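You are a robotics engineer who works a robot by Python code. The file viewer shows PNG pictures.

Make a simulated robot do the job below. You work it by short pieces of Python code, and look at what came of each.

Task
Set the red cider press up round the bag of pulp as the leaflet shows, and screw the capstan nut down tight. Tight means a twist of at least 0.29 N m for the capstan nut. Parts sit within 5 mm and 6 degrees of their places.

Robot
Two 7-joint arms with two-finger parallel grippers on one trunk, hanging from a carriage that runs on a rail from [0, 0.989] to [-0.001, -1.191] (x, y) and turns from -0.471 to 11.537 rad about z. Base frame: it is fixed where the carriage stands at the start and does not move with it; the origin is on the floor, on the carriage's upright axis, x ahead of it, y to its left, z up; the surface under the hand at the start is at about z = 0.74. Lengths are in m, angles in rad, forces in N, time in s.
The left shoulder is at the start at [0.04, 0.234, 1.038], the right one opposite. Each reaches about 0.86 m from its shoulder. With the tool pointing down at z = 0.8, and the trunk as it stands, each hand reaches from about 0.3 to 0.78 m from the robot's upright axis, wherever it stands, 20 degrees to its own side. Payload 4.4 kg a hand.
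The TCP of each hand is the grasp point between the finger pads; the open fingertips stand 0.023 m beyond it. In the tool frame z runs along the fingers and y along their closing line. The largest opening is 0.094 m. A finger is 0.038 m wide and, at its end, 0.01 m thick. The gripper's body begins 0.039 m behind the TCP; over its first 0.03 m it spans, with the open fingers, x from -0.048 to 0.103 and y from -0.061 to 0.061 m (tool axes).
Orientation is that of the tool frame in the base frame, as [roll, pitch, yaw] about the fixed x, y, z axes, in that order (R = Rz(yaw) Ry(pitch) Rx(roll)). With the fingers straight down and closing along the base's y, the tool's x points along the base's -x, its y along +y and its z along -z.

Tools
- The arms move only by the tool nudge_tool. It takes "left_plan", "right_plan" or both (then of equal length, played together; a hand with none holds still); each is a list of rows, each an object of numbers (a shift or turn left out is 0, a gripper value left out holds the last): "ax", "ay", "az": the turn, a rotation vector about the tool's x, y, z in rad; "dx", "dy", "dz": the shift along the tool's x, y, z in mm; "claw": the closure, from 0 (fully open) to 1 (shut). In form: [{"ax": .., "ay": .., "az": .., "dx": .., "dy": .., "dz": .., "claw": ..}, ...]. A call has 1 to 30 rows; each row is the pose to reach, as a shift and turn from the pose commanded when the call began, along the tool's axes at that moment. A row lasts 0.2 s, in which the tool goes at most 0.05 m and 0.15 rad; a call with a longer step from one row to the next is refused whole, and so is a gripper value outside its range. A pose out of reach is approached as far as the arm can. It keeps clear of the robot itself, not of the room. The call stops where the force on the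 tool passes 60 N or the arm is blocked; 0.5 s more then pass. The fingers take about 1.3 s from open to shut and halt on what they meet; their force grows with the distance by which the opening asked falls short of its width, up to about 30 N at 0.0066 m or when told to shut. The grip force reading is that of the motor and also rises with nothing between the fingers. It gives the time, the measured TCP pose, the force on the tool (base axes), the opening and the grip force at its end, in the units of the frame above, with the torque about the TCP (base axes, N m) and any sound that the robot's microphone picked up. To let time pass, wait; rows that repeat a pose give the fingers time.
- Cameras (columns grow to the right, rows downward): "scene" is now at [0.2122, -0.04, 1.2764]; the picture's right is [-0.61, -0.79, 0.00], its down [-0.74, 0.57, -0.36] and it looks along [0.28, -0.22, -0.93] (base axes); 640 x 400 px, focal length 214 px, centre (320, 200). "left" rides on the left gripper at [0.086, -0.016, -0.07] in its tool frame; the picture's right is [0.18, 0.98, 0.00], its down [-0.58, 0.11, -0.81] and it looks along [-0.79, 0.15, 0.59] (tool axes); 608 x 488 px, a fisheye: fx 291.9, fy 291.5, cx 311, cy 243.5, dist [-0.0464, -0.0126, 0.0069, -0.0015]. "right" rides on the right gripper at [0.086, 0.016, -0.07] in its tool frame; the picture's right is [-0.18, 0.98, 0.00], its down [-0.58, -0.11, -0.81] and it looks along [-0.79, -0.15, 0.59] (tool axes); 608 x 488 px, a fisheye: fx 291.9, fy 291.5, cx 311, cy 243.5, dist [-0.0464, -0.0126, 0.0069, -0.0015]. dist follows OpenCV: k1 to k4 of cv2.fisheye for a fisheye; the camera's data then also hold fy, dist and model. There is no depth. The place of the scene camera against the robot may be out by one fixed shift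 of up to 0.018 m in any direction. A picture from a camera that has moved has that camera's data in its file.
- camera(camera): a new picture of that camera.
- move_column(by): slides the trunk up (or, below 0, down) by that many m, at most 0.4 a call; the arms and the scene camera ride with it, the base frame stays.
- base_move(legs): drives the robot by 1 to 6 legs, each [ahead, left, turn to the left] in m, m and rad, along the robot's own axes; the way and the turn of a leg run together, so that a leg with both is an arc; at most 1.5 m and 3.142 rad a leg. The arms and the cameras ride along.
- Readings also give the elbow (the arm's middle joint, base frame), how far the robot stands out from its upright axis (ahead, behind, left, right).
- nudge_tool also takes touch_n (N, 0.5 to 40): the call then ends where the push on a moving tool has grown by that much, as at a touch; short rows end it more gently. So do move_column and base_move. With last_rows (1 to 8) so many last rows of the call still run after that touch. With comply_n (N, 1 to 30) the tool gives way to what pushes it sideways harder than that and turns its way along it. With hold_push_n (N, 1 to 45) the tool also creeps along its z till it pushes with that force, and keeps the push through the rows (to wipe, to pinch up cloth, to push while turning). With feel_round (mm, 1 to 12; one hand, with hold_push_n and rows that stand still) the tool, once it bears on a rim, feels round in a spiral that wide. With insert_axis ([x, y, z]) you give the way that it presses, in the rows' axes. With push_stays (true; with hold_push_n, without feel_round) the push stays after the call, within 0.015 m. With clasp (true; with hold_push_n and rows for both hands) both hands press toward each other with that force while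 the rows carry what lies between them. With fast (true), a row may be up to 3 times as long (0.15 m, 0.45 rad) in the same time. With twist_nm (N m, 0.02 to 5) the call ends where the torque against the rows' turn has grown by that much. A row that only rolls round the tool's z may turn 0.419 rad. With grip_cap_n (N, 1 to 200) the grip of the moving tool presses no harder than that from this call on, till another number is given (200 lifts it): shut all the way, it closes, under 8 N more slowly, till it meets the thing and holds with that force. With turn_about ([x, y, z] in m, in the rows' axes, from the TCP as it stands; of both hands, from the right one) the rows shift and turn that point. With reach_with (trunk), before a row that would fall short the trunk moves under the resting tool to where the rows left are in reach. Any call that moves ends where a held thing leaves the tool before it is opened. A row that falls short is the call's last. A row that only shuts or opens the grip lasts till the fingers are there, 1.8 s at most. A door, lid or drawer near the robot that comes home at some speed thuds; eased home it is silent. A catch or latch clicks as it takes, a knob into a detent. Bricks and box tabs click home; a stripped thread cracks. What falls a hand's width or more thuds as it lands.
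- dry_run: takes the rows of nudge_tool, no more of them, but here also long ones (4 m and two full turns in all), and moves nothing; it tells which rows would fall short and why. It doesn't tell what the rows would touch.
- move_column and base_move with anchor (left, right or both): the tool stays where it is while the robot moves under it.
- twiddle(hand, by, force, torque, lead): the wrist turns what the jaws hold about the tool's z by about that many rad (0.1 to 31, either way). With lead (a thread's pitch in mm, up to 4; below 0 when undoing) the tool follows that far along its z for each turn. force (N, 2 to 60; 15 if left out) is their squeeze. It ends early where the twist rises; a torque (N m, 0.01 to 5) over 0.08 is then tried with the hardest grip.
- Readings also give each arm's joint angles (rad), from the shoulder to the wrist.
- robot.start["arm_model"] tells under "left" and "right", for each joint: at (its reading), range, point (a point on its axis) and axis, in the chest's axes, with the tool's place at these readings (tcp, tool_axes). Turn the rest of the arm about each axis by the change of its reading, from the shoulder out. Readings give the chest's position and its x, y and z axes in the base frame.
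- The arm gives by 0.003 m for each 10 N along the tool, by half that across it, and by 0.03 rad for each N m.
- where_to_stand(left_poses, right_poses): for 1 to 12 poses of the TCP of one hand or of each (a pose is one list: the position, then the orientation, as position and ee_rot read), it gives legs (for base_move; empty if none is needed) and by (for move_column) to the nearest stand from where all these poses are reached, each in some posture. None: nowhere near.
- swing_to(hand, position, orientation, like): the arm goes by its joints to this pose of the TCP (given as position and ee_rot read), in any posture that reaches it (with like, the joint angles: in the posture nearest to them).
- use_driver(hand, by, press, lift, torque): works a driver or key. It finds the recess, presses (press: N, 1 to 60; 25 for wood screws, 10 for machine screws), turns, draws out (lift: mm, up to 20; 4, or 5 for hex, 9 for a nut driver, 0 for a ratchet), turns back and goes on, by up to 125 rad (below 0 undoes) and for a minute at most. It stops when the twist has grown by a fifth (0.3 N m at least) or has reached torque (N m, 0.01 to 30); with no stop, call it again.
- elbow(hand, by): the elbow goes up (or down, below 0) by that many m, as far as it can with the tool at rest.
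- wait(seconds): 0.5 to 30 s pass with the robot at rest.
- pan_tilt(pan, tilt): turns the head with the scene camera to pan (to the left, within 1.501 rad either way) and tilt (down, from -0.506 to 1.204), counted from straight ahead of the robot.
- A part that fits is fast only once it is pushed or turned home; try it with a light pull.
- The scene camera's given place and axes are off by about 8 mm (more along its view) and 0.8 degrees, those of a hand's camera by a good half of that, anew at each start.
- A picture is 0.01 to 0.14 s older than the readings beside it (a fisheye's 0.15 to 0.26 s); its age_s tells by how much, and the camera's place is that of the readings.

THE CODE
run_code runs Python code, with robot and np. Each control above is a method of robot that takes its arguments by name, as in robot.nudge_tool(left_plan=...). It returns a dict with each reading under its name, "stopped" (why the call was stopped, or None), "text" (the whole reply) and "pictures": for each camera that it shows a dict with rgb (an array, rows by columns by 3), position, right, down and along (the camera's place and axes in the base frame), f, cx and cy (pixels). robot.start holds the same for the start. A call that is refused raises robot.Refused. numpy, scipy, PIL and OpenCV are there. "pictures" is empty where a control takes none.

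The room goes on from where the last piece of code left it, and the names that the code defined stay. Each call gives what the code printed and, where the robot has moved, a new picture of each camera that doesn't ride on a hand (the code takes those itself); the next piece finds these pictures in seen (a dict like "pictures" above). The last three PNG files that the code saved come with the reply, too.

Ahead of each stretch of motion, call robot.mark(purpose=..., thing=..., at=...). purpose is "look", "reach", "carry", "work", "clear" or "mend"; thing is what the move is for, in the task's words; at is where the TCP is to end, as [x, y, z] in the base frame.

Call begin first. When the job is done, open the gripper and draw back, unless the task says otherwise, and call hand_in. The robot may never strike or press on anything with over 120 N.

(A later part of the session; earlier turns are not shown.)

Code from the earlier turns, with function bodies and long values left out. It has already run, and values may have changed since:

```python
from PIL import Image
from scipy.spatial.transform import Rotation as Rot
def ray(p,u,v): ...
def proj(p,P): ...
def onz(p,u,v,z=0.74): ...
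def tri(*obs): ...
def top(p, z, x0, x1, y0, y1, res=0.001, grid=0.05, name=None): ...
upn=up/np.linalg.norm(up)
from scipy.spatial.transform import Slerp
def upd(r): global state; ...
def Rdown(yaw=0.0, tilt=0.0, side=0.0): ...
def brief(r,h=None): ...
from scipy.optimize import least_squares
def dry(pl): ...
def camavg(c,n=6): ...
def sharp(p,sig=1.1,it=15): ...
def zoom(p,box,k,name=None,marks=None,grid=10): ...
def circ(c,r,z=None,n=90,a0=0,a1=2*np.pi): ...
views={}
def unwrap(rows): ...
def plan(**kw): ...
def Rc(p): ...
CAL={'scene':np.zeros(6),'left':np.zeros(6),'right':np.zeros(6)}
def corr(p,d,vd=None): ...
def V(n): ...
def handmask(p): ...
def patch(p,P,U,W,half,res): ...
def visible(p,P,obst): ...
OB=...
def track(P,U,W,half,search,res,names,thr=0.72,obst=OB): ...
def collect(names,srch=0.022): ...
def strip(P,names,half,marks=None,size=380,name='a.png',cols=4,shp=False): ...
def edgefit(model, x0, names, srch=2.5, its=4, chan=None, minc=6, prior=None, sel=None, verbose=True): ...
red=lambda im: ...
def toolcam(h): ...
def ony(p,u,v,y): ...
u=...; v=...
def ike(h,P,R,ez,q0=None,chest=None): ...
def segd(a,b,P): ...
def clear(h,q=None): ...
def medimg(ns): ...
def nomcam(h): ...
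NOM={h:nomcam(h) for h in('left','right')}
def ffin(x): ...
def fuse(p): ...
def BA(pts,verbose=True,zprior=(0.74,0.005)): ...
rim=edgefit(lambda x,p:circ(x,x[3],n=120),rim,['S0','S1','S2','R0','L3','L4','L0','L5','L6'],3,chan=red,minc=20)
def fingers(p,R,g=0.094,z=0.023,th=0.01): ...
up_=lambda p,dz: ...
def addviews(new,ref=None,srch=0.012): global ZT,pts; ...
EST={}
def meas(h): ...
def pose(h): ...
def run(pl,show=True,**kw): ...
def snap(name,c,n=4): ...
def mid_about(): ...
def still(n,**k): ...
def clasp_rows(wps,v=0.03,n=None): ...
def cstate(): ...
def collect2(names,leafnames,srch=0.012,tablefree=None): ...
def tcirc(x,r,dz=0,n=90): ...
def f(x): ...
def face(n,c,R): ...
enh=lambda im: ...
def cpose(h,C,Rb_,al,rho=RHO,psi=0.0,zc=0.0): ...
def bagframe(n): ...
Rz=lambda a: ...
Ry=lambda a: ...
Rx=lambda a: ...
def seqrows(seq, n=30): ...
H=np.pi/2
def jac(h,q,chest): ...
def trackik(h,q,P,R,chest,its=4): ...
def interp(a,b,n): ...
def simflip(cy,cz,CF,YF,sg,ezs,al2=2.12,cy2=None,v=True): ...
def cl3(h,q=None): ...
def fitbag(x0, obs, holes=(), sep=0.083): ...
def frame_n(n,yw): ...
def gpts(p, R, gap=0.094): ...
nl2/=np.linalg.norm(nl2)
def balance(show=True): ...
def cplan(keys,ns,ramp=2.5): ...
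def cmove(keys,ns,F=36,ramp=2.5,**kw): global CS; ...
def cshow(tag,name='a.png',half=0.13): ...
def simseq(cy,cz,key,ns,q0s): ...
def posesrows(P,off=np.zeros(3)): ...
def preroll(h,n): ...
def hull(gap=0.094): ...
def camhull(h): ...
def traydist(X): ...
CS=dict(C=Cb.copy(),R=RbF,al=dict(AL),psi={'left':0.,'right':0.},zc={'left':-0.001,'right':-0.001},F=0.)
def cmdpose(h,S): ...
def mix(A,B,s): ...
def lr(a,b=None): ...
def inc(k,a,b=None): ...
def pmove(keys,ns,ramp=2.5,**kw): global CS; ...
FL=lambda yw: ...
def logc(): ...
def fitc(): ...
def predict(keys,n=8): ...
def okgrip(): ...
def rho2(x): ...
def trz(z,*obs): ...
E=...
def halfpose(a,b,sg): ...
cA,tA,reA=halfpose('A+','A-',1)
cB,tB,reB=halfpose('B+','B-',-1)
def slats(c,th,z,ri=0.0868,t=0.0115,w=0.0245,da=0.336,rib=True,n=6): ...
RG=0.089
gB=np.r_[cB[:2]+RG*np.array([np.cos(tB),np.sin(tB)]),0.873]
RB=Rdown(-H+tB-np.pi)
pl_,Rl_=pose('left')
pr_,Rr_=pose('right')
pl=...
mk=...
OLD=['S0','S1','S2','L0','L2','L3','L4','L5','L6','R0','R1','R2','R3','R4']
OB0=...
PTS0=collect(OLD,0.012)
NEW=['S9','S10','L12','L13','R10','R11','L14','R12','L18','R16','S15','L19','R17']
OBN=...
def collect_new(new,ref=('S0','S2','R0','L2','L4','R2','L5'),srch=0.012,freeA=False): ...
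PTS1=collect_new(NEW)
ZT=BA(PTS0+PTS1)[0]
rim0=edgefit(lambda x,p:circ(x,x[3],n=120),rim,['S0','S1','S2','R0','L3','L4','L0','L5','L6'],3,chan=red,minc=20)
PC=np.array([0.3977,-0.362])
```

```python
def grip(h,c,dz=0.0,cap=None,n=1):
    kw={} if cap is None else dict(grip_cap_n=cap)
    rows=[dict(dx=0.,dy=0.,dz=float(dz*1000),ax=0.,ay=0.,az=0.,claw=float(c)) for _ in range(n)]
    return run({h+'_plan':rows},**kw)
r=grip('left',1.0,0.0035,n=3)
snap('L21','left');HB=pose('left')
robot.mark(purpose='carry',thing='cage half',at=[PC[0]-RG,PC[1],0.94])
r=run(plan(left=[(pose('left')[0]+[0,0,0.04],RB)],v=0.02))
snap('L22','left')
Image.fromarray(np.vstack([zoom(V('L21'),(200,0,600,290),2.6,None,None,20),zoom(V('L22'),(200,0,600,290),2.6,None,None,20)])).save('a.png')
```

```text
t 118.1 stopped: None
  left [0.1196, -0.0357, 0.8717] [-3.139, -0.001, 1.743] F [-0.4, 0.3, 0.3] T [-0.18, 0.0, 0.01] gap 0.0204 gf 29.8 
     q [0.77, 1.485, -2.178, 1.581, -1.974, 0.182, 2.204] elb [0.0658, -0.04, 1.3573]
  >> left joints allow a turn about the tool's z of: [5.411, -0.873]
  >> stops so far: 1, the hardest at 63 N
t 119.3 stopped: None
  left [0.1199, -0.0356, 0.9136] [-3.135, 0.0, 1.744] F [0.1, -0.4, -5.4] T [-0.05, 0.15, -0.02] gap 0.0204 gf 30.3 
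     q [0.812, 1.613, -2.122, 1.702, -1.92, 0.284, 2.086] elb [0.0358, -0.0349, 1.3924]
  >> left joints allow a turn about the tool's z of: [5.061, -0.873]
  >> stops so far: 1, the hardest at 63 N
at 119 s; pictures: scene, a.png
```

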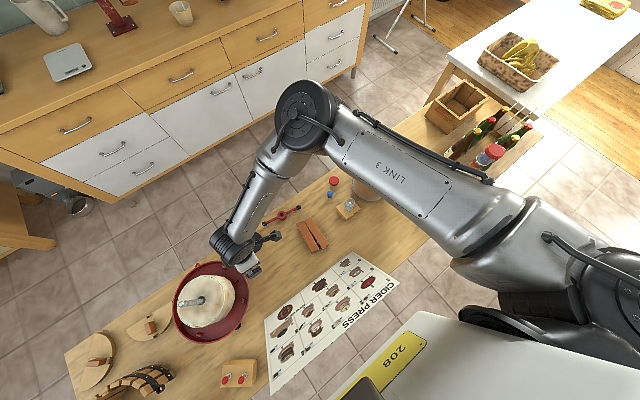

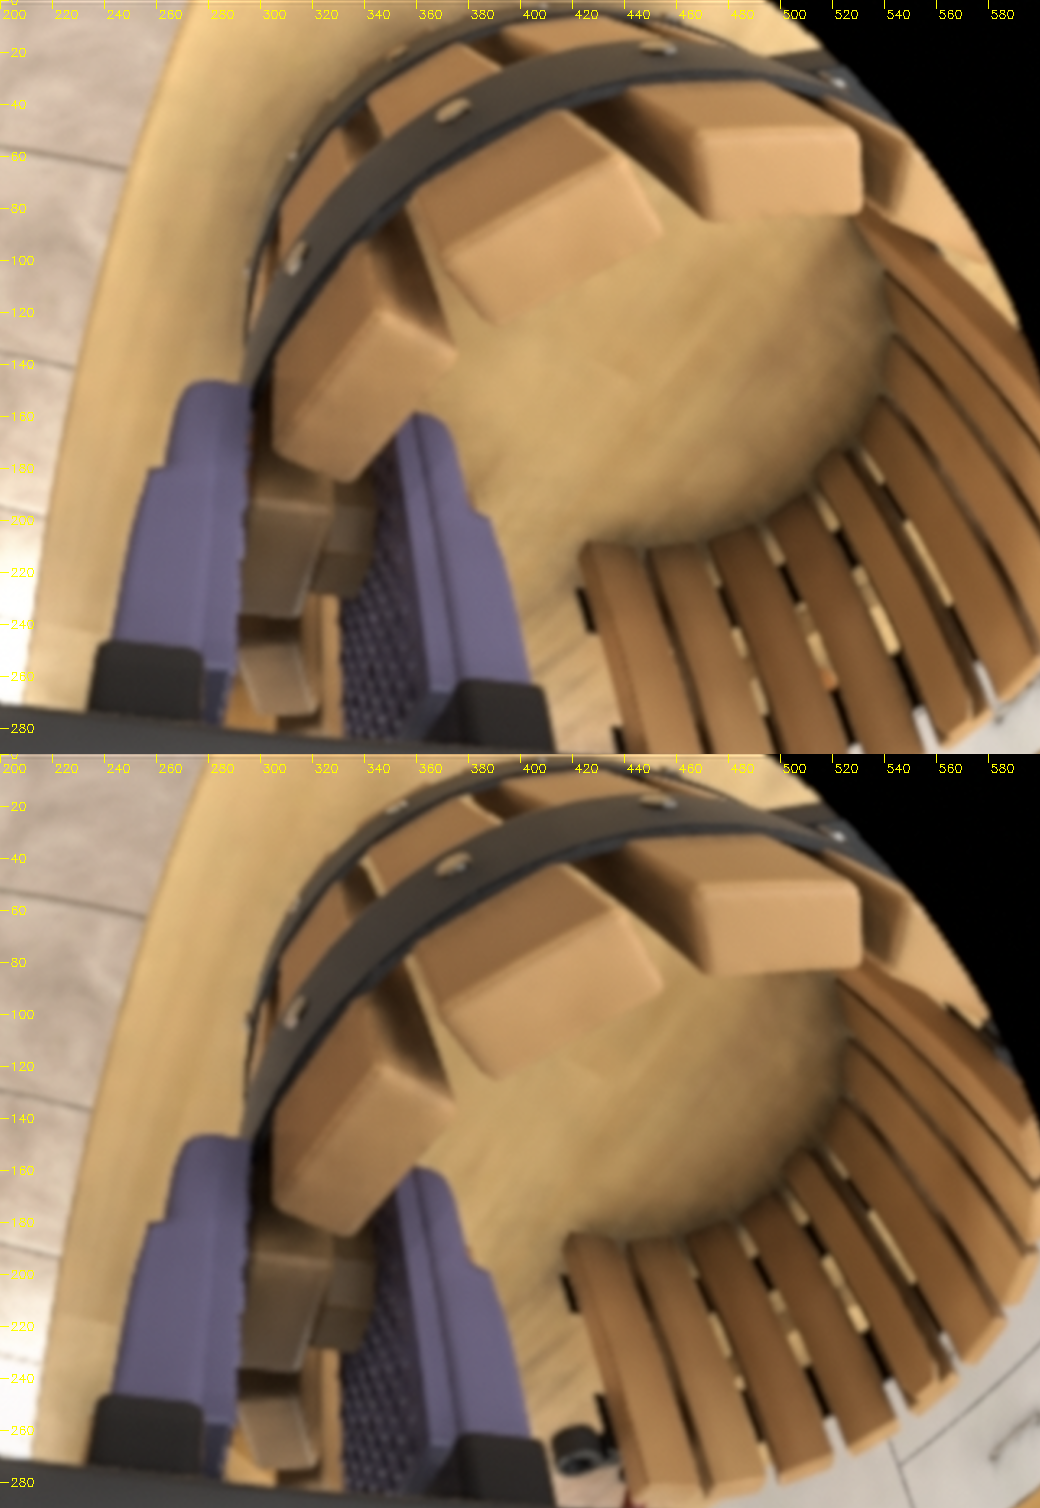

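```python
def TC(h): return corr(NOM[h],CAL[h])
def slatcorner(k,io,nf,sg,da=0.336,ri=0.0868,t=0.0115,w=0.0245):
    # cage frame: +x to the middle slat, z up, origin at top centre; sg: side of the camera (+1: +y)
    return Rz(sg*k*da).apply([ri+(t if io=='o' else 0),sg*(w/2 if nf=='n' else -w/2),0])
def fitcage(obs,sg,p0,R0_,cam_,free=True):
    def f(x):
        R=Rot.from_rotvec(x[3:6])*R0_;X=np.array([x[:3]+R.apply(slatcorner(k,io,nf,sg,x[6],x[7],x[8],x[9])) for k,io,nf,u,v in obs])
        return np.r_[(proj(cam_,X)-np.array([o[3:] for o in obs])).ravel(),(x[6:]-[0.336,0.0868,0.0115,0.0245])/[0.004,0.0005,0.0005,0.0005],x[3:6]/0.03]
    s=least_squares(f,np.r_[p0,0,0,0,0.336,0.0868,0.0115,0.0245],x_scale=0.001);print(s.x,np.sqrt(np.mean(s.fun[:2*len(obs)]**2)).round(2))
    return s.x[:3],Rot.from_rotvec(s.x[3:6])*R0_
obsB=[(1,'o','n',346.2,118.8),(1,'i','n',375,136.2),(1,'i','f',332.7,185.8),(1,'o','f',305,174.6),(2,'o','n',434.6,58.1),(2,'i','n',454.6,90),(2,'i','f',390.4,125.4),(2,'o','f',369.2,98.5),(3,'o','n',528,48.5),(3,'i','n',531.5,81.2),(3,'i','f',472.3,85),(3,'o','f',467.3,50.4),(0,'o','n',296.2,191.5),(0,'i','n',328,194.6),(0,'i','f',315.4,237.7),(0,'o','f',293.5,236.2),(-1,'o','f',299.2,274.6),(-1,'i','f',322.3,273.8)]
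pin0=HB[1].inv().apply(np.r_[cB[:2],0.867]-HB[0]);Rin0=HB[1].inv()*Rz(tB);print('from table',pin0,(Rin0*(Rdown(-H).inv()*Rz(np.pi)).inv()).as_rotvec())
pinB,RinB=fitcage(obsB,-1,pin0,Rdown(-H).inv()*Rz(np.pi),TC('left'))
print(Rdown(-H).apply(pinB),(Rdown(-H)*RinB*Rz(-np.pi)).as_rotvec())
```

```text
from table [-0.0006  0.0893  0.004 ] [-0.0015  0.0001 -0.0004]
[ 0.0031  0.0893  0.0002 -0.0215 -0.008  -0.0102  0.3389  0.087   0.0113  0.0239] 1.3
[ 0.0893  0.0031 -0.0002] [-0.008  -0.0215  0.0102]
at 119 s; pictures: none, as the robot has not moved
```

```python
ZF=0.809;HC=0.125
RinB_=Slerp([0,1],Rot.concatenate([Rin0,RinB]))(0.6);pinB_=0.4*pin0+0.6*pinB
def handfor(c,Rcage,pin,Rin):
    R=Rcage*Rin.inv();return np.array(c)-R.apply(pin),R
hB=lambda dx,dy,zb,yw=0.0:handfor([PC[0]+dx,PC[1]+dy,zb+HC],Rz(np.pi+yw),pinB_,RinB_)
pl=plan(left=[([0.125,-0.07,1.01],Rdown(-H+0.15)),hB(-0.095,0.085,0.92,0.05),hB(-0.033,0,0.90),hB(-0.006,0,0.84)],v=0.032)
if dry(pl):
    run(pl);print(cl3('left'))
    snap('S16','scene');snap('L23','left');snap('R18','right')
    def cagenow(pin,Rin,h='left'):
        p,R=pose(h);return p+R.apply(pin),R*Rin
    def cagepts(c,R,dz): return c+R.apply(slats([0,0],0,dz,da=0.338))
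    def eyepts(c,R,dz): return c+R.apply(np.vstack([circ([0,s*0.113,dz],r_,n=20) for s in(1,-1) for r_ in(0.005,0.011)]))
    c_,R_=cagenow(pinB_,RinB_);print(c_,R_.as_rotvec())
    mk=[cagepts(c_,R_,0),cagepts(c_,R_,-HC),eyepts(c_,R_,-HC+0.0845),slats(PC,np.pi,ZF,da=0.338)]
    zoom(sharp(V('R18')),(260,80,480,310),5,'a.png',mk);zoom(V('L23'),(200,0,600,290),3.5,'b.png',mk,20);strip(np.r_[PC,0.87],['S16'],0.17,mk,900,'c.png',1)
```

```text
17 rows: every row is in reach
t 123.2 stopped: None
  left [0.3014, -0.3618, 0.9685] [-3.133, -0.001, 1.561] F [0.0, -0.4, -4.7] T [-0.03, 0.15, 0.0] gap 0.0204 gf 29.8 
     q [0.932, 1.084, -1.782, 2.159, -2.297, 1.148, 2.833] elb [0.1988, -0.0929, 1.2825]
  >> left joints allow a turn about the tool's z of: [6.109, -0.175]
  >> stops so far: 1, the hardest at 63 N
[0.161 0.276 0.802]
[ 0.3916 -0.3621  0.9652] [-0.004   0.0036  3.1396]
at 123 s; pictures: scene, a.png, b.png, c.png
```

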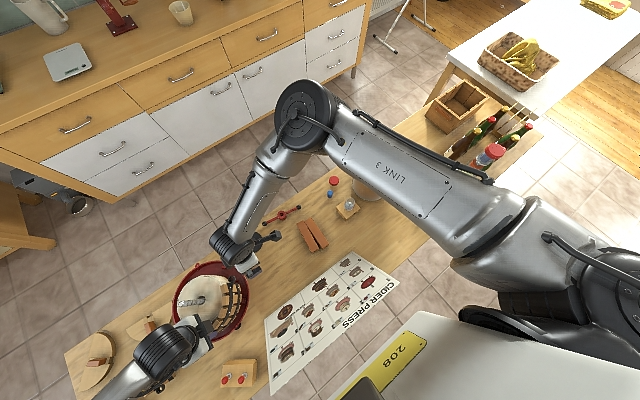

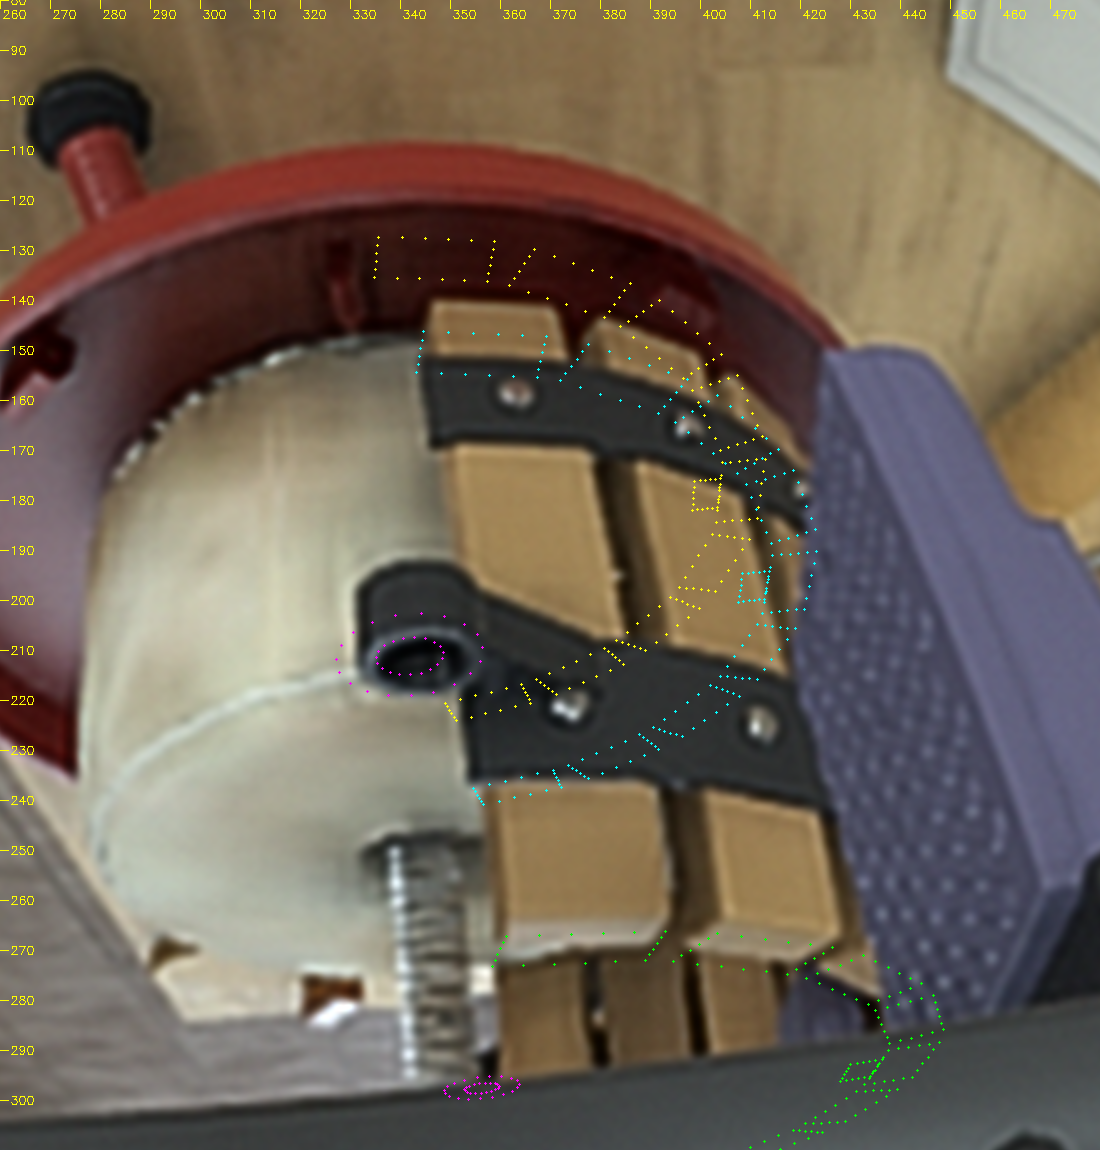

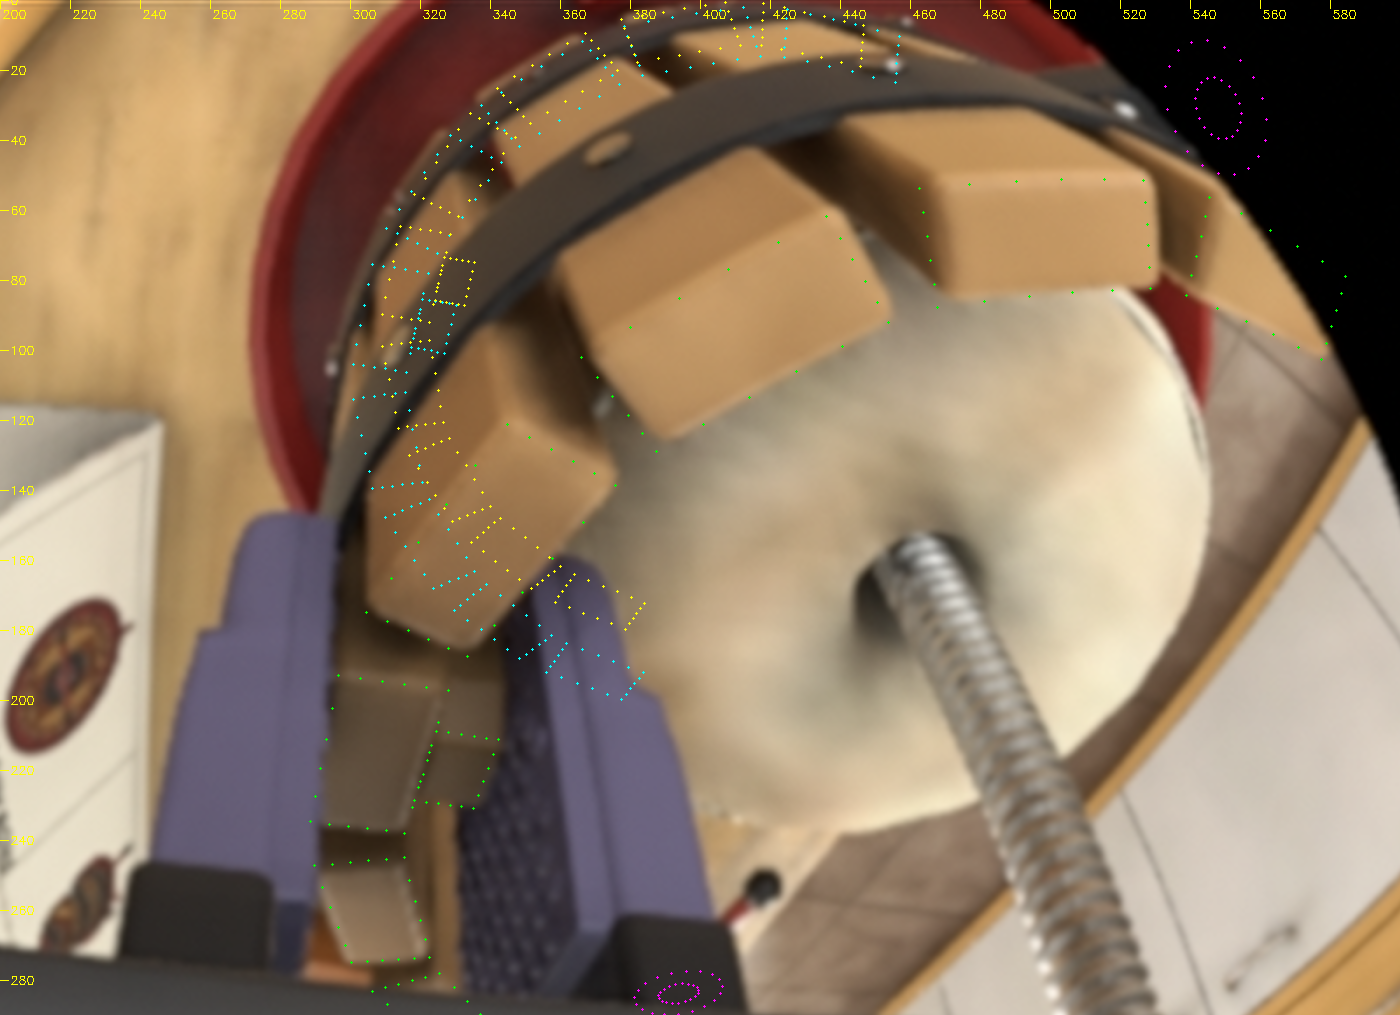

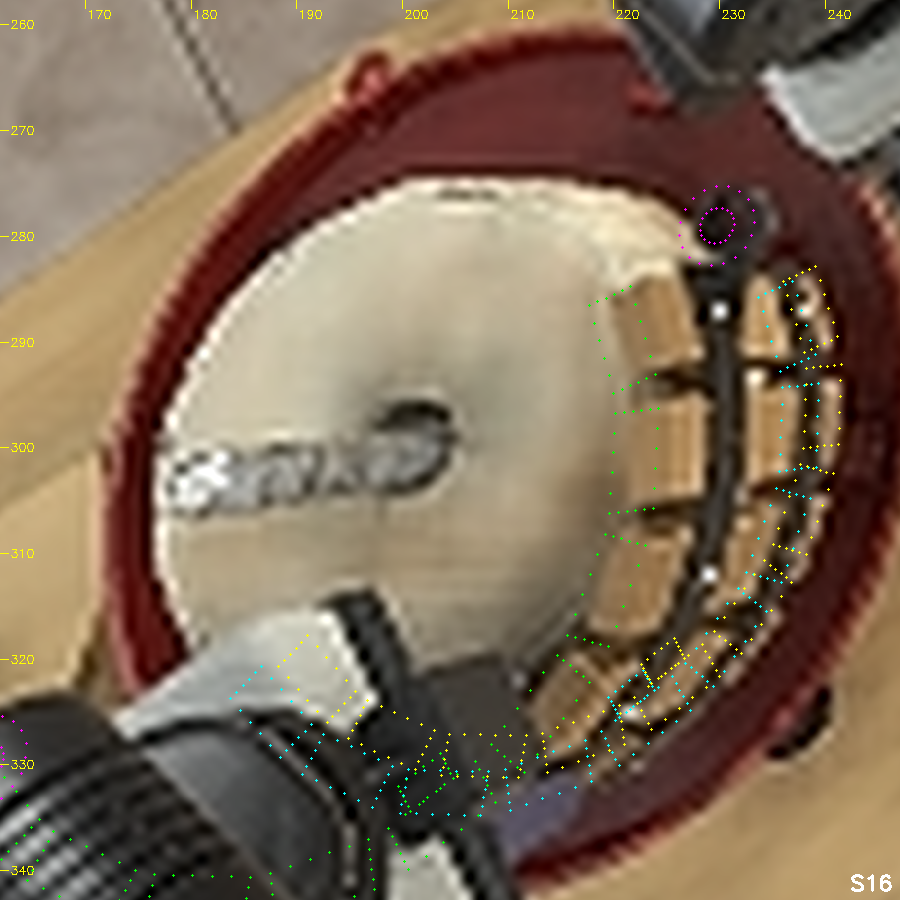

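```python
import inspect
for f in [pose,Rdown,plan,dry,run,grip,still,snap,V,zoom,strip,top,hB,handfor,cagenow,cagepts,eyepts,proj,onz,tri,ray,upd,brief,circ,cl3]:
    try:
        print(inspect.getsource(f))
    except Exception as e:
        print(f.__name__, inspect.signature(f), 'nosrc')
print(list(views.keys()))
```

```text
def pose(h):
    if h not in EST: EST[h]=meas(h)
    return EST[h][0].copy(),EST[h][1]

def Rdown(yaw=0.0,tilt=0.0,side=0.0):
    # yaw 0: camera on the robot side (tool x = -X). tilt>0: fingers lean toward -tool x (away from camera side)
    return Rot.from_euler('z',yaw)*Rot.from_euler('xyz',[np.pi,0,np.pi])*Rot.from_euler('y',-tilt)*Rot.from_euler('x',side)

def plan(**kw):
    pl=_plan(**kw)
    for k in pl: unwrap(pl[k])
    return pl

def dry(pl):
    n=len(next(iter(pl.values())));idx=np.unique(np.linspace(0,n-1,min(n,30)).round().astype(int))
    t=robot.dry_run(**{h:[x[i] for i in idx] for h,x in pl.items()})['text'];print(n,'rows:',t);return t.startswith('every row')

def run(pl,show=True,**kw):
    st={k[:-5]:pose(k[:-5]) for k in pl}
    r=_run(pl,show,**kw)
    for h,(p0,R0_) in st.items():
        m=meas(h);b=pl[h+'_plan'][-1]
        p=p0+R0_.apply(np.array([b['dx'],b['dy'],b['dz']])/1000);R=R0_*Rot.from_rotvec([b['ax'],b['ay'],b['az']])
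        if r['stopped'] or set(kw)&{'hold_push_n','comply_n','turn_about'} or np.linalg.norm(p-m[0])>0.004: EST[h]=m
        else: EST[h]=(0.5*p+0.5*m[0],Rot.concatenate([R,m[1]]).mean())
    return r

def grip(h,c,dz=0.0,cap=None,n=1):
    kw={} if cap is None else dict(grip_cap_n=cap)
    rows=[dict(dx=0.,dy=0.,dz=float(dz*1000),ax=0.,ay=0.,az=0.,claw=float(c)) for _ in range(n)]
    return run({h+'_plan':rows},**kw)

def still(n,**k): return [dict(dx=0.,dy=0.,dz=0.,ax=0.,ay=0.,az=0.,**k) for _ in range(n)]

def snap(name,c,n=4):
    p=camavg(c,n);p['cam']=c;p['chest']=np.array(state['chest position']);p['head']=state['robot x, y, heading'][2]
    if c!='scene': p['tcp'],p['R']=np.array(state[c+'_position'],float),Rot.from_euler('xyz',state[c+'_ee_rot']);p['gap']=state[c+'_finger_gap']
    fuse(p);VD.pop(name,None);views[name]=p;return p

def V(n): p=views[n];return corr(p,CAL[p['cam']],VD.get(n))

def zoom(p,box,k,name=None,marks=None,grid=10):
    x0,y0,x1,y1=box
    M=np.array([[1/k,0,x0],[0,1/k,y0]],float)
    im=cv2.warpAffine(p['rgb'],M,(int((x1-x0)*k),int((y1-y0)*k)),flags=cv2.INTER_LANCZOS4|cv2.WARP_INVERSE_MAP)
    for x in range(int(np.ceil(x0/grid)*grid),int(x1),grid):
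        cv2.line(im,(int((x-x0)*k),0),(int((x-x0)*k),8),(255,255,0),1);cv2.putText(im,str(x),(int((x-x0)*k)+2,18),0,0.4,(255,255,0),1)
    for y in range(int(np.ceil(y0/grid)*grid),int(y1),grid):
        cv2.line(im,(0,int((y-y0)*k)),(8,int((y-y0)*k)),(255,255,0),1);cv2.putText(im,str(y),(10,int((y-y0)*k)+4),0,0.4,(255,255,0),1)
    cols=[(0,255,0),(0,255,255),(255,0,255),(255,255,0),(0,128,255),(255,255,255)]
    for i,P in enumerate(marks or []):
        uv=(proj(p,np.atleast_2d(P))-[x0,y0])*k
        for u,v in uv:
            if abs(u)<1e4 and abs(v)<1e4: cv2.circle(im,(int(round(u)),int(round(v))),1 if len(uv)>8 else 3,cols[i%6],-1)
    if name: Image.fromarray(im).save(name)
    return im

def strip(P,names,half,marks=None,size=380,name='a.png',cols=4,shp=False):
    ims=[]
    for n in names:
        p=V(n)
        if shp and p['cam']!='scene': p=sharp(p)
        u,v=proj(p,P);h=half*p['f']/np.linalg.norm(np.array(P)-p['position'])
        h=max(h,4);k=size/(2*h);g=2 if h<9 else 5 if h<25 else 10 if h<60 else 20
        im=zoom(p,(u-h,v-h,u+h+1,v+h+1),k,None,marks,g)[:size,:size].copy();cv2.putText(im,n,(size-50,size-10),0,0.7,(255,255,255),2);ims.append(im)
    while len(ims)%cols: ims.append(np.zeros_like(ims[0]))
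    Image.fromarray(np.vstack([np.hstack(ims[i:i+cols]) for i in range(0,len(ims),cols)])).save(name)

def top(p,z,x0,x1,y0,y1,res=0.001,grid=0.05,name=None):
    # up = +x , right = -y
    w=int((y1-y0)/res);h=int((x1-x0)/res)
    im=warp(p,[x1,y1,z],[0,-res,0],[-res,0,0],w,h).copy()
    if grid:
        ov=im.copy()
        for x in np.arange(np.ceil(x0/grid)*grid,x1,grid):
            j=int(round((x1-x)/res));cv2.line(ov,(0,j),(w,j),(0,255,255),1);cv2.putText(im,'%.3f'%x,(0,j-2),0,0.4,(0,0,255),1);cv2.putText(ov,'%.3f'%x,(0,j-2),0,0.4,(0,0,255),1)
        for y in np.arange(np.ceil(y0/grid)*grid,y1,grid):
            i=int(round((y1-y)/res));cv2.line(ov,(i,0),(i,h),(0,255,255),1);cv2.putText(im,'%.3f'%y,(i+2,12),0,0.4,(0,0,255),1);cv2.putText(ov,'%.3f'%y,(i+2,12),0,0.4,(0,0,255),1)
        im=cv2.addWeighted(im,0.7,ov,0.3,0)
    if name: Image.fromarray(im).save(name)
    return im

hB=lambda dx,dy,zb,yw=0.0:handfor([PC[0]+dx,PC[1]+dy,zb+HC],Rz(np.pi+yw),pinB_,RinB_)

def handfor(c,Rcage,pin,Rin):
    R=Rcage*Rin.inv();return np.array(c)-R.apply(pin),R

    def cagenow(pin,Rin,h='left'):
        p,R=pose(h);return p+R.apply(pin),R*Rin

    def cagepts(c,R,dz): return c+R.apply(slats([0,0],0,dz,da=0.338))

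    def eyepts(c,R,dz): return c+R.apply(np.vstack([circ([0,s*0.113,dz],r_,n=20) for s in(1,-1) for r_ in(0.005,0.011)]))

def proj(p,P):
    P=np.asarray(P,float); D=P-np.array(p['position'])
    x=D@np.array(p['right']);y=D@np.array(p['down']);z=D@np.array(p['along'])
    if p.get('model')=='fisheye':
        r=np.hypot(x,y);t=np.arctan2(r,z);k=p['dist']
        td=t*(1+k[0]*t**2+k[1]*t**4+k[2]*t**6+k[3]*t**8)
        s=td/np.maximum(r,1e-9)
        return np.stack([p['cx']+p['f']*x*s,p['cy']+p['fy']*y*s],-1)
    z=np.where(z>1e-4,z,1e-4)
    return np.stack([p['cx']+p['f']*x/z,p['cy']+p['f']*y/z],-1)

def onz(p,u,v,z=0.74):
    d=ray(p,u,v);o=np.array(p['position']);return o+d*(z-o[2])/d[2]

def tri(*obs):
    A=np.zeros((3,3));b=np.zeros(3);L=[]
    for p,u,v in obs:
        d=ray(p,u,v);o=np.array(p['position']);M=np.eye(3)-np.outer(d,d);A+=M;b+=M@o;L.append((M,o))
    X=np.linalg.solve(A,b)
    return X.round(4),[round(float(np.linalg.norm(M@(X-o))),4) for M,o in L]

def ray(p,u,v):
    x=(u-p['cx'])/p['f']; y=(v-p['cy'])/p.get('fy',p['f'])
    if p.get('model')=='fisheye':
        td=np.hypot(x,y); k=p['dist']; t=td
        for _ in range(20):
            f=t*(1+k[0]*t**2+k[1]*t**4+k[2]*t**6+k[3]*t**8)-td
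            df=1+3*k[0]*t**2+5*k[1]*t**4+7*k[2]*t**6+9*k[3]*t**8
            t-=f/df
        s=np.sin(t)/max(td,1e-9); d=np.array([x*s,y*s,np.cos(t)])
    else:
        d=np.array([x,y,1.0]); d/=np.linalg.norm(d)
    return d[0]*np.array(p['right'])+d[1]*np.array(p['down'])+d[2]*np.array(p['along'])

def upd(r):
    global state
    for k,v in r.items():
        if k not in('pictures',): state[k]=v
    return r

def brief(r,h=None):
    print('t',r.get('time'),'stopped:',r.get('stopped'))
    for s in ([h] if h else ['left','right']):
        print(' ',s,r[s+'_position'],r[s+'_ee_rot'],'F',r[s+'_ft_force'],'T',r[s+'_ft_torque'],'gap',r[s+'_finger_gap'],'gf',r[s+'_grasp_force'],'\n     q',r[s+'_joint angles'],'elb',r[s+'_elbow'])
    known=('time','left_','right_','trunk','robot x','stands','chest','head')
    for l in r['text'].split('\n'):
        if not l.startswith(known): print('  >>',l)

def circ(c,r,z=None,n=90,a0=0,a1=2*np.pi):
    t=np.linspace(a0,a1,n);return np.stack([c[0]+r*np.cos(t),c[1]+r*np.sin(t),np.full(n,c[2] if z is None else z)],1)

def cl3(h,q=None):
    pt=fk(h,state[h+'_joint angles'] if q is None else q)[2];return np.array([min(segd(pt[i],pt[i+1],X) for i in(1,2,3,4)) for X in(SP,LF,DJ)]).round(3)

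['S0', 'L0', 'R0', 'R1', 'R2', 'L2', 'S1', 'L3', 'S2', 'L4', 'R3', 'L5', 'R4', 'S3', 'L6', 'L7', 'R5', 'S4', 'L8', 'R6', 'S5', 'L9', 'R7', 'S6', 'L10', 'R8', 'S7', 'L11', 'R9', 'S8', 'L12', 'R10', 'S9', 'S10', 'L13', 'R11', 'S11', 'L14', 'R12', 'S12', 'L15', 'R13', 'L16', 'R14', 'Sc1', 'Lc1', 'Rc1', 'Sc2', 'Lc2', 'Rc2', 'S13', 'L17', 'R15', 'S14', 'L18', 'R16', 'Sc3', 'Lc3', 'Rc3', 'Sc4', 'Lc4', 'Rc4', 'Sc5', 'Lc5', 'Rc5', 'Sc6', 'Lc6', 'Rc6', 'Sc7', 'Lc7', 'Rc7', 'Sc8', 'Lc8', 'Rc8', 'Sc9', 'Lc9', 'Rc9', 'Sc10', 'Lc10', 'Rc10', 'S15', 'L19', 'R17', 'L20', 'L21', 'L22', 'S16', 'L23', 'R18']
at 123 s; pictures: none, as the robot has not moved
```

```python
c,Rc=cagenow(pinB_,RinB_);print(c,Rc.as_euler('xyz'),pinB_,RinB_.as_euler('xyz'))
mk=[cagepts(c,Rc,0),cagepts(c,Rc,-HC),circ(PC,0.076,0.885),circ(PC,0.008,1.0,n=12)]
zoom(V('R18'),(100,60,520,420),2.4,'a.png',mk,20)
zoom(V('L23'),(40,60,600,480),1.9,'b.png',mk,20)
u,v=proj(V('S16'),[PC[0],PC[1],0.87]);print(u,v)
zoom(V('S16'),(u-70,v-60,u+70,v+60),7,'c.png',mk,10)
```

```text
[ 0.3916 -0.3621  0.9652] [0.0023 0.0026 3.1396] [0.0016 0.0893 0.0017] [-3.1368 -0.0135 -1.5771]
Traceback (most recent call last):
  File "code73", line 3, in <module>
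    zoom(V('R18'),(100,60,520,420),2.4,'a.png',mk,20)
         ~^^^^^^^
  File "code15", line 8, in V
    def V(n): p=views[n];return corr(p,CAL[p['cam']],VD.get(n))
                                ~~~~^^^^^^^^^^^^^^^^^^^^^^^^^^^
  File "code15", line 5, in corr
    q=dict(p);R=Rc(p);pos=np.array(p['position'])+R.apply(d[:3]);R=R*Rot.from_rotvec(d[3:])
                ~~^^^
TypeError: 'scipy.spatial.transform._rotation.Rotation' object is not callable
at 123 s; pictures: none, as the robot has not moved
```

```python
def Rc(p): return Rot.from_matrix(np.array([p['right'],p['down'],p['along']]).T)
cc_,Rcg_=cagenow(pinB_,RinB_)
mk=[cagepts(cc_,Rcg_,0),cagepts(cc_,Rcg_,-HC),circ(PC,0.076,0.885),circ(PC,0.008,1.0,n=12)]
zoom(V('R18'),(100,60,520,420),2.4,'a.png',mk,20)
zoom(V('L23'),(40,60,600,480),1.9,'b.png',mk,20)
u,v=proj(V('S16'),[PC[0],PC[1],0.87]);print(u,v)
zoom(V('S16'),(u-70,v-60,u+70,v+60),7,'c.png',mk,10)
```

```text
204.49606942908525 300.21534570342806
at 123 s; pictures: a.png, b.png, c.png
```

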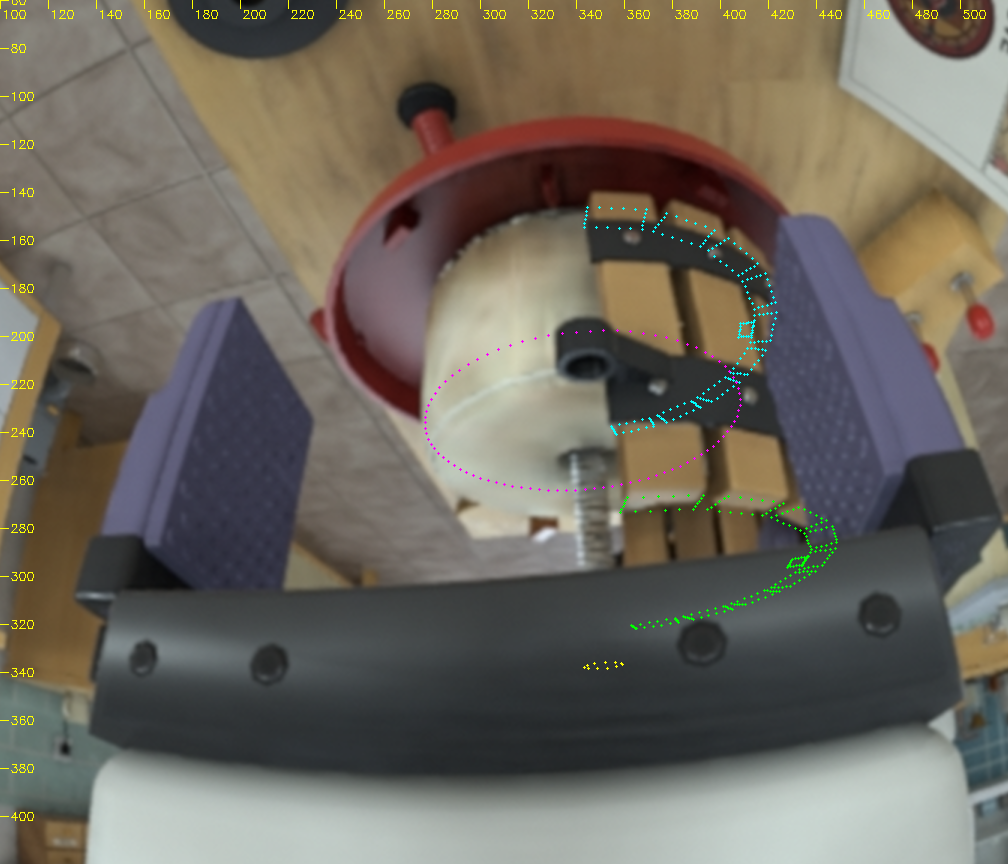

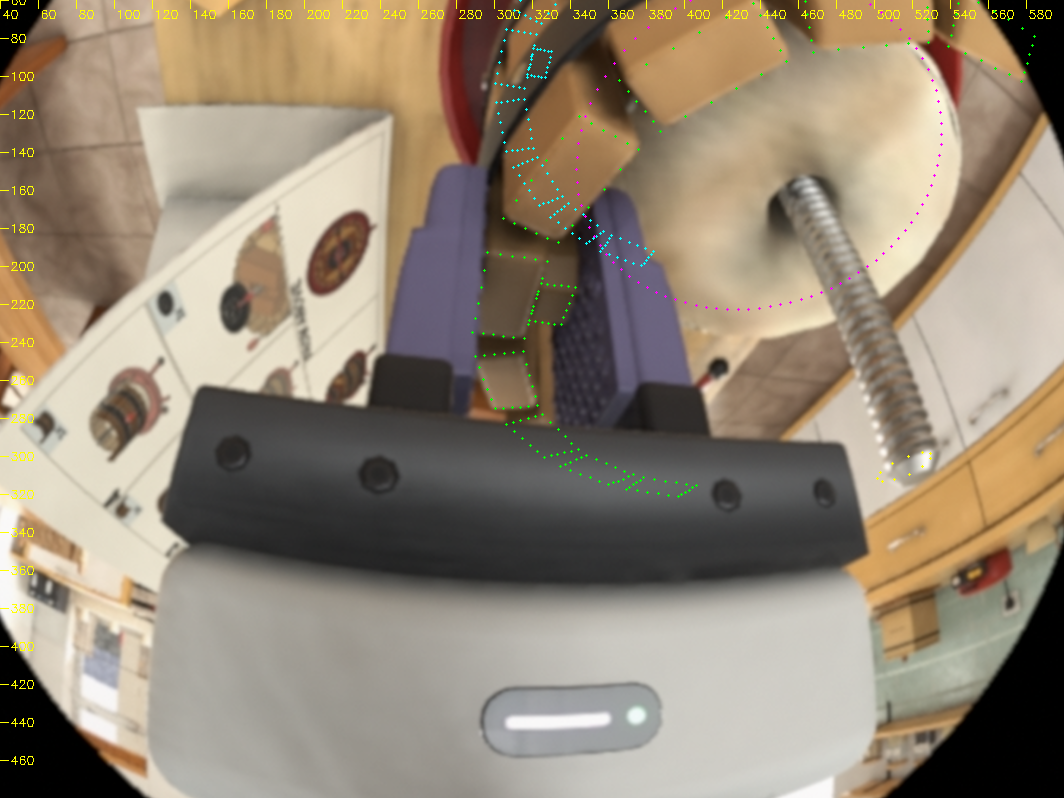

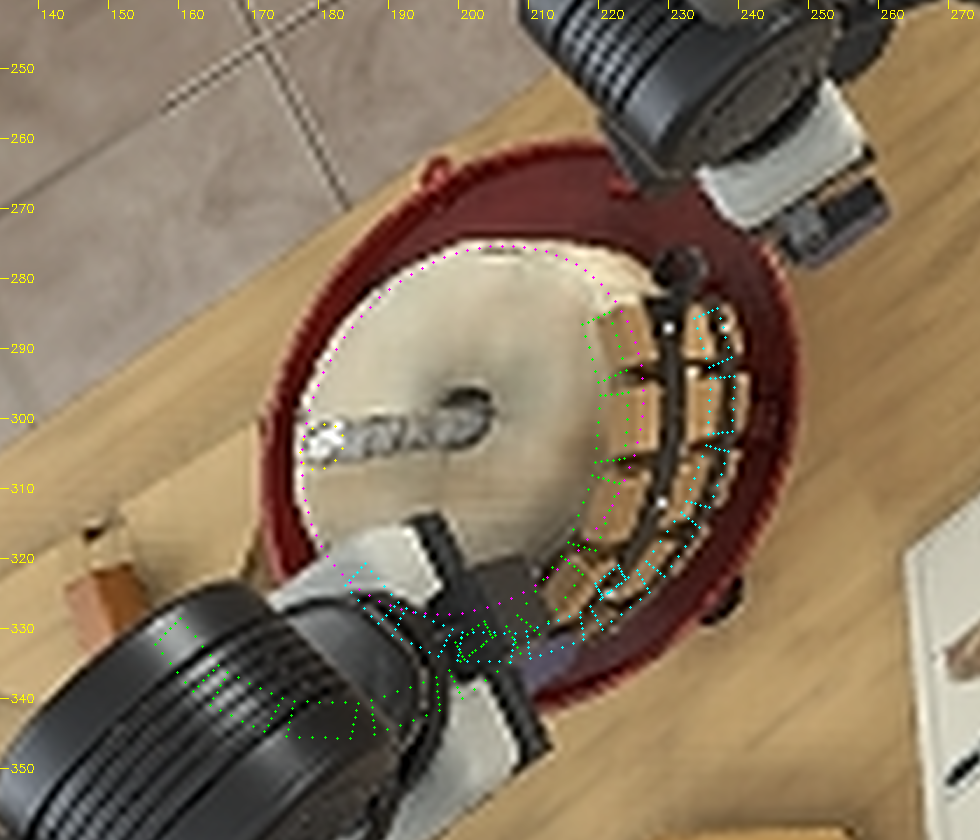

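```python
print(E)
mk=[cagepts(cc_,Rcg_,0),cagepts(cc_,Rcg_,-HC),eyepts(cc_,Rcg_,-HC+0.092),eyepts(cc_,Rcg_,-HC+0.078)]
zoom(V('R18'),(310,125,430,285),6,'a.png',mk,10)
zoom(V('S16'),(210,265,250,335),14,'c.png',mk,5)
zoom(V('L23'),(280,0,608,160),3.2,'b.png',mk,20)
```

```text
{'A+': (array([0.2685, 0.0901, 0.8439]), [0.0002, 0.0005, 0.0004]), 'A-': (array([ 0.2688, -0.1349,  0.8426]), [0.0003, 0.0002, 0.0002]), 'B+': (array([0.1888, 0.0903, 0.8266]), [0.0005, 0.0, 0.0004]), 'B-': (array([ 0.2275, -0.1328,  0.8283]), [0.0004, 0.0012, 0.0015])}
at 123 s; pictures: a.png, c.png, b.png
```

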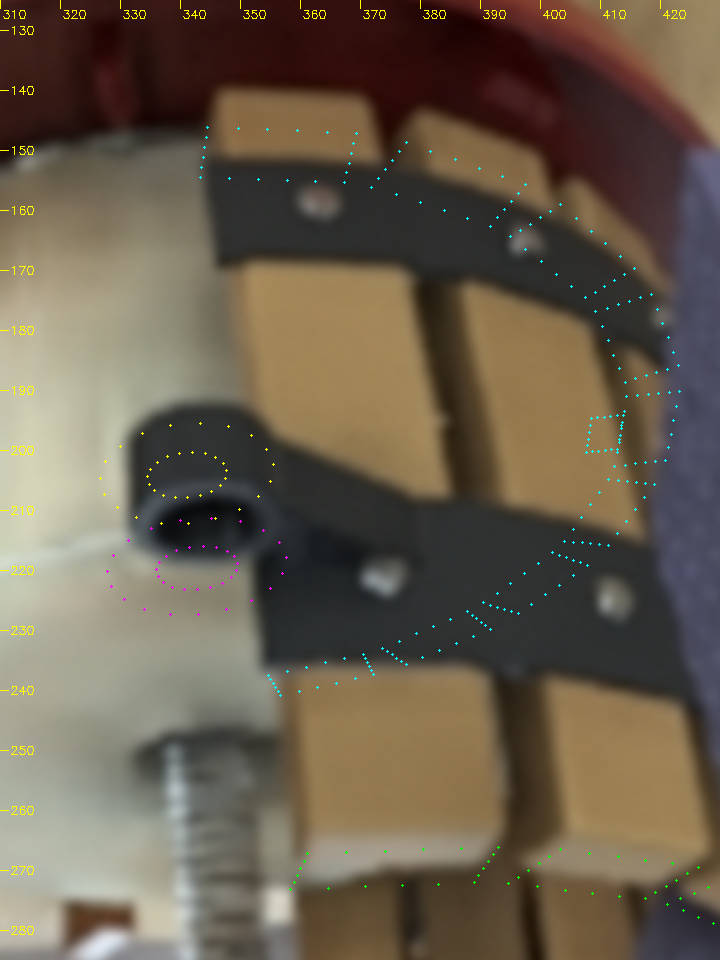

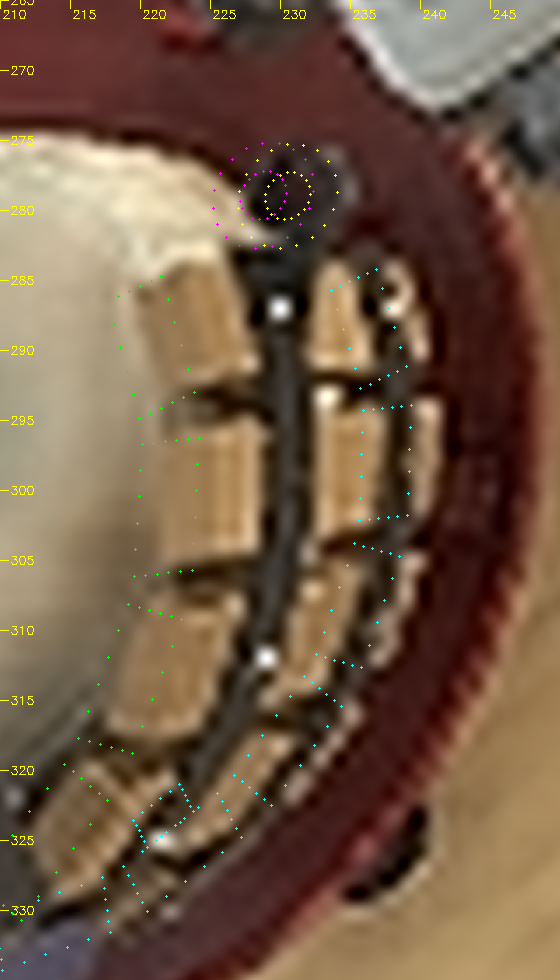

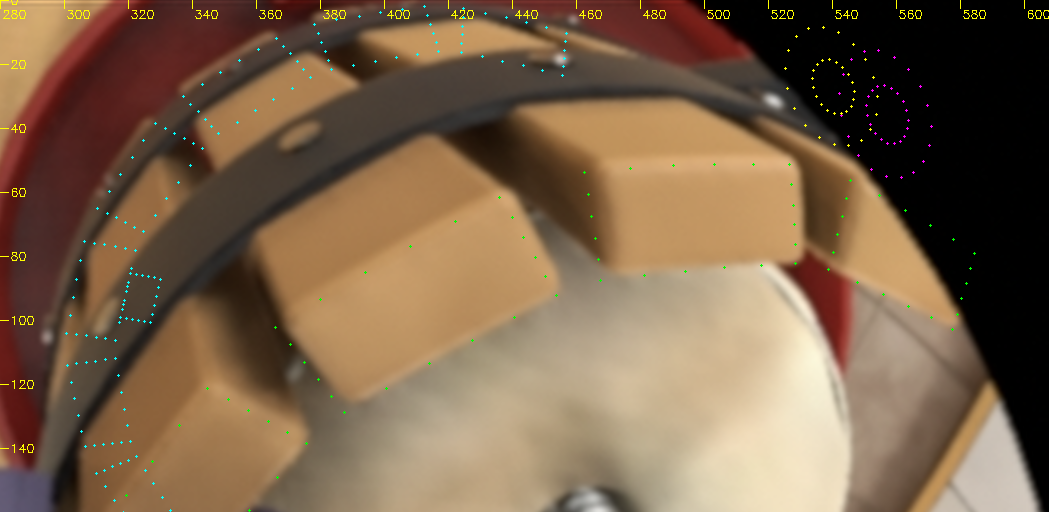

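```python
def sc(i,io,side,z,ri=0.0868,t=0.0115,w=0.0245,da=0.338):
    return Rz(i*da).apply([ri+io*t,side*w/2,z])
# cage frame: x toward middle slat (=-X), +y(cage) = -Y world ; slat i=+4 is the -y end
obs=[('R18',4,1,1,1,346,140),('R18',4,1,-1,1,371,141),('R18',3,1,1,1,380,143),('R18',3,1,-1,1,400,150),
     ('R18',4,1,1,0,362,264.5),('R18',4,1,-1,0,393,263.5),('R18',3,1,1,0,403,264),('R18',3,1,-1,0,428,266.5),('R18',4,0,1,0,359.5,271.5),
     ('S16',4,0,1,0,219.7,285.3),('S16',4,0,-1,0,221.8,293.0),('S16',3,0,1,0,221.5,296.3),('S16',3,0,-1,0,221.5,305.2),('S16',2,0,1,0,221,308),('S16',2,0,-1,0,217.5,317),
     ('S16',3,1,1,1,241.5,293.5),('S16',3,1,-1,1,241,302.5),('S16',4,1,-1,1,240.5,290.5),
     ('L23',-2,0,1,0,391,125),('L23',-2,0,-1,0,455,90),('L23',-2,1,-1,0,440,60),('L23',-2,1,1,0,371,100),('L23',-3,0,1,0,472,85),('L23',-3,0,-1,0,531,81),('L23',-3,1,-1,0,528,51),('L23',-3,1,1,0,466,51),('L23',-1,0,-1,0,376,136),('L23',-1,1,-1,0,342,118)]
def ff(x):
    R=Rot.from_rotvec(x[3:6])*Rcg_
    o=[]
    for n,i,io,sd,bt,u,v in obs:
        X=cc_+x[:3]+R.apply(sc(i,io,sd,-bt*(HC+x[6]),0.0868+x[7]))
        o+=list((proj(V(n),X)-[u,v])/(0.5 if n[0]=='S' else 1.0 if n[0]=='R' else 2.0))
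    return np.r_[o,x[6]/0.003,x[7]/0.0005]
print(ff(np.zeros(8)).round(1))
s=least_squares(ff,np.zeros(8),x_scale=0.001);print(s.x.round(4));print(s.fun.round(1))
J=s.jac;print(np.sqrt(np.diag(np.linalg.inv(J.T@J))).round(4))
```

```text
[-1.4  6.2 -1.7  6.2 -2.4  5.7 -2.5  5.7 -0.8  2.7  0.1  2.6  0.3  2.5 -1.7  2.9 -1.1  1.7 -4.1  2.4 -3.7  3.7 -2.7  0.8 -3.9  1.9 -3.7  0.3 -3.8  1.4 -4.3
  0.8 -3.8 -1.4 -3.   1.3 -1.7  1.9 -0.7  1.  -2.   0.8 -2.5  1.1 -2.2  1.3 -1.3  0.6 -0.6  0.2 -1.8  1.3 -0.1  1.3  1.4  1.6  0.   0. ]
[ 0.0018 -0.0023 -0.0021 -0.0102  0.0137 -0.0186  0.0024  0.0022]
[-0.  -0.4 -0.2  0.2 -0.2  0.2 -0.6  0.8 -0.4 -0.8  0.8 -0.2  2.  -0.1 -0.2  0.9 -1.  -1.8 -1.   0.7 -1.   2.  -0.1 -0.3 -1.6  0.8 -1.6 -0.3 -1.9  0.7 -0.5
  0.3 -0.3 -1.9  0.8  0.4 -0.5  0.4 -0.   0.2 -0.8  0.2 -0.8 -0.5 -0.8  0.3 -1.1  0.2 -0.3  0.2  0.   0.8  0.2  0.4  2.2  0.6  0.8  4.3]
[0.0003 0.0003 0.0004 0.0043 0.0039 0.0028 0.001  0.0003]
at 123 s; pictures: none, as the robot has not moved
```

```python
tgt=hB(-0.0005,0.0018,ZF-0.004,0.006)
pl=plan(left=[hB(-0.0005,0.0018,0.832,0.006),tgt],v=0.03)
if dry(pl):
    robot.mark(purpose='carry',thing='cage half with low eyes',at=list(hB(0,0.0018,ZF)[0]))
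    r=run(pl,touch_n=5)
    cc_,Rcg_=cagenow(pinB_,RinB_);print(cc_-[PC[0],PC[1],ZF+HC],Rcg_.as_euler('xyz'))
    snap('R19','right');snap('S17','scene');snap('L24','left')
    mk=[cagepts(cc_,Rcg_,0),cagepts(cc_,Rcg_,-HC),circ(PC,0.101,ZF)]
    zoom(V('R19'),(240,90,440,280),5,'a.png',mk,10)
    zoom(V('S17'),(165,250,265,350),9,'c.png',mk,10)
    zoom(V('L24'),(200,0,608,330),2.5,'b.png',mk,20)
```

```text
3 rows: every row is in reach
t 125.2 stopped: stopped in row 3 (left hand): the force on the tool changed by as much as was asked; the commanded pose now lies on the row's line, as far along as the tool got
  left [0.308, -0.3628, 0.9439] [-3.132, -0.004, 1.568] F [0.9, -0.9, -3.9] T [-0.12, 0.06, -0.01] gap 0.0204 gf 29.8 
     q [0.902, 1.044, -1.792, 2.075, -2.316, 1.101, 2.829] elb [0.2046, -0.101, 1.2773]
  >> left joints allow a turn about the tool's z of: [6.109, -0.175]
  >> stops so far: 1, the hardest at 63 N
  >> stopped in row 3 (left hand): the force on the tool changed by as much as was asked; the commanded pose now lies on the row's line, as far along as the tool got
[-0.0002  0.0008  0.0062] [ 0.0011  0.0039 -3.1379]
at 125 s; pictures: scene, a.png, c.png, b.png
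```

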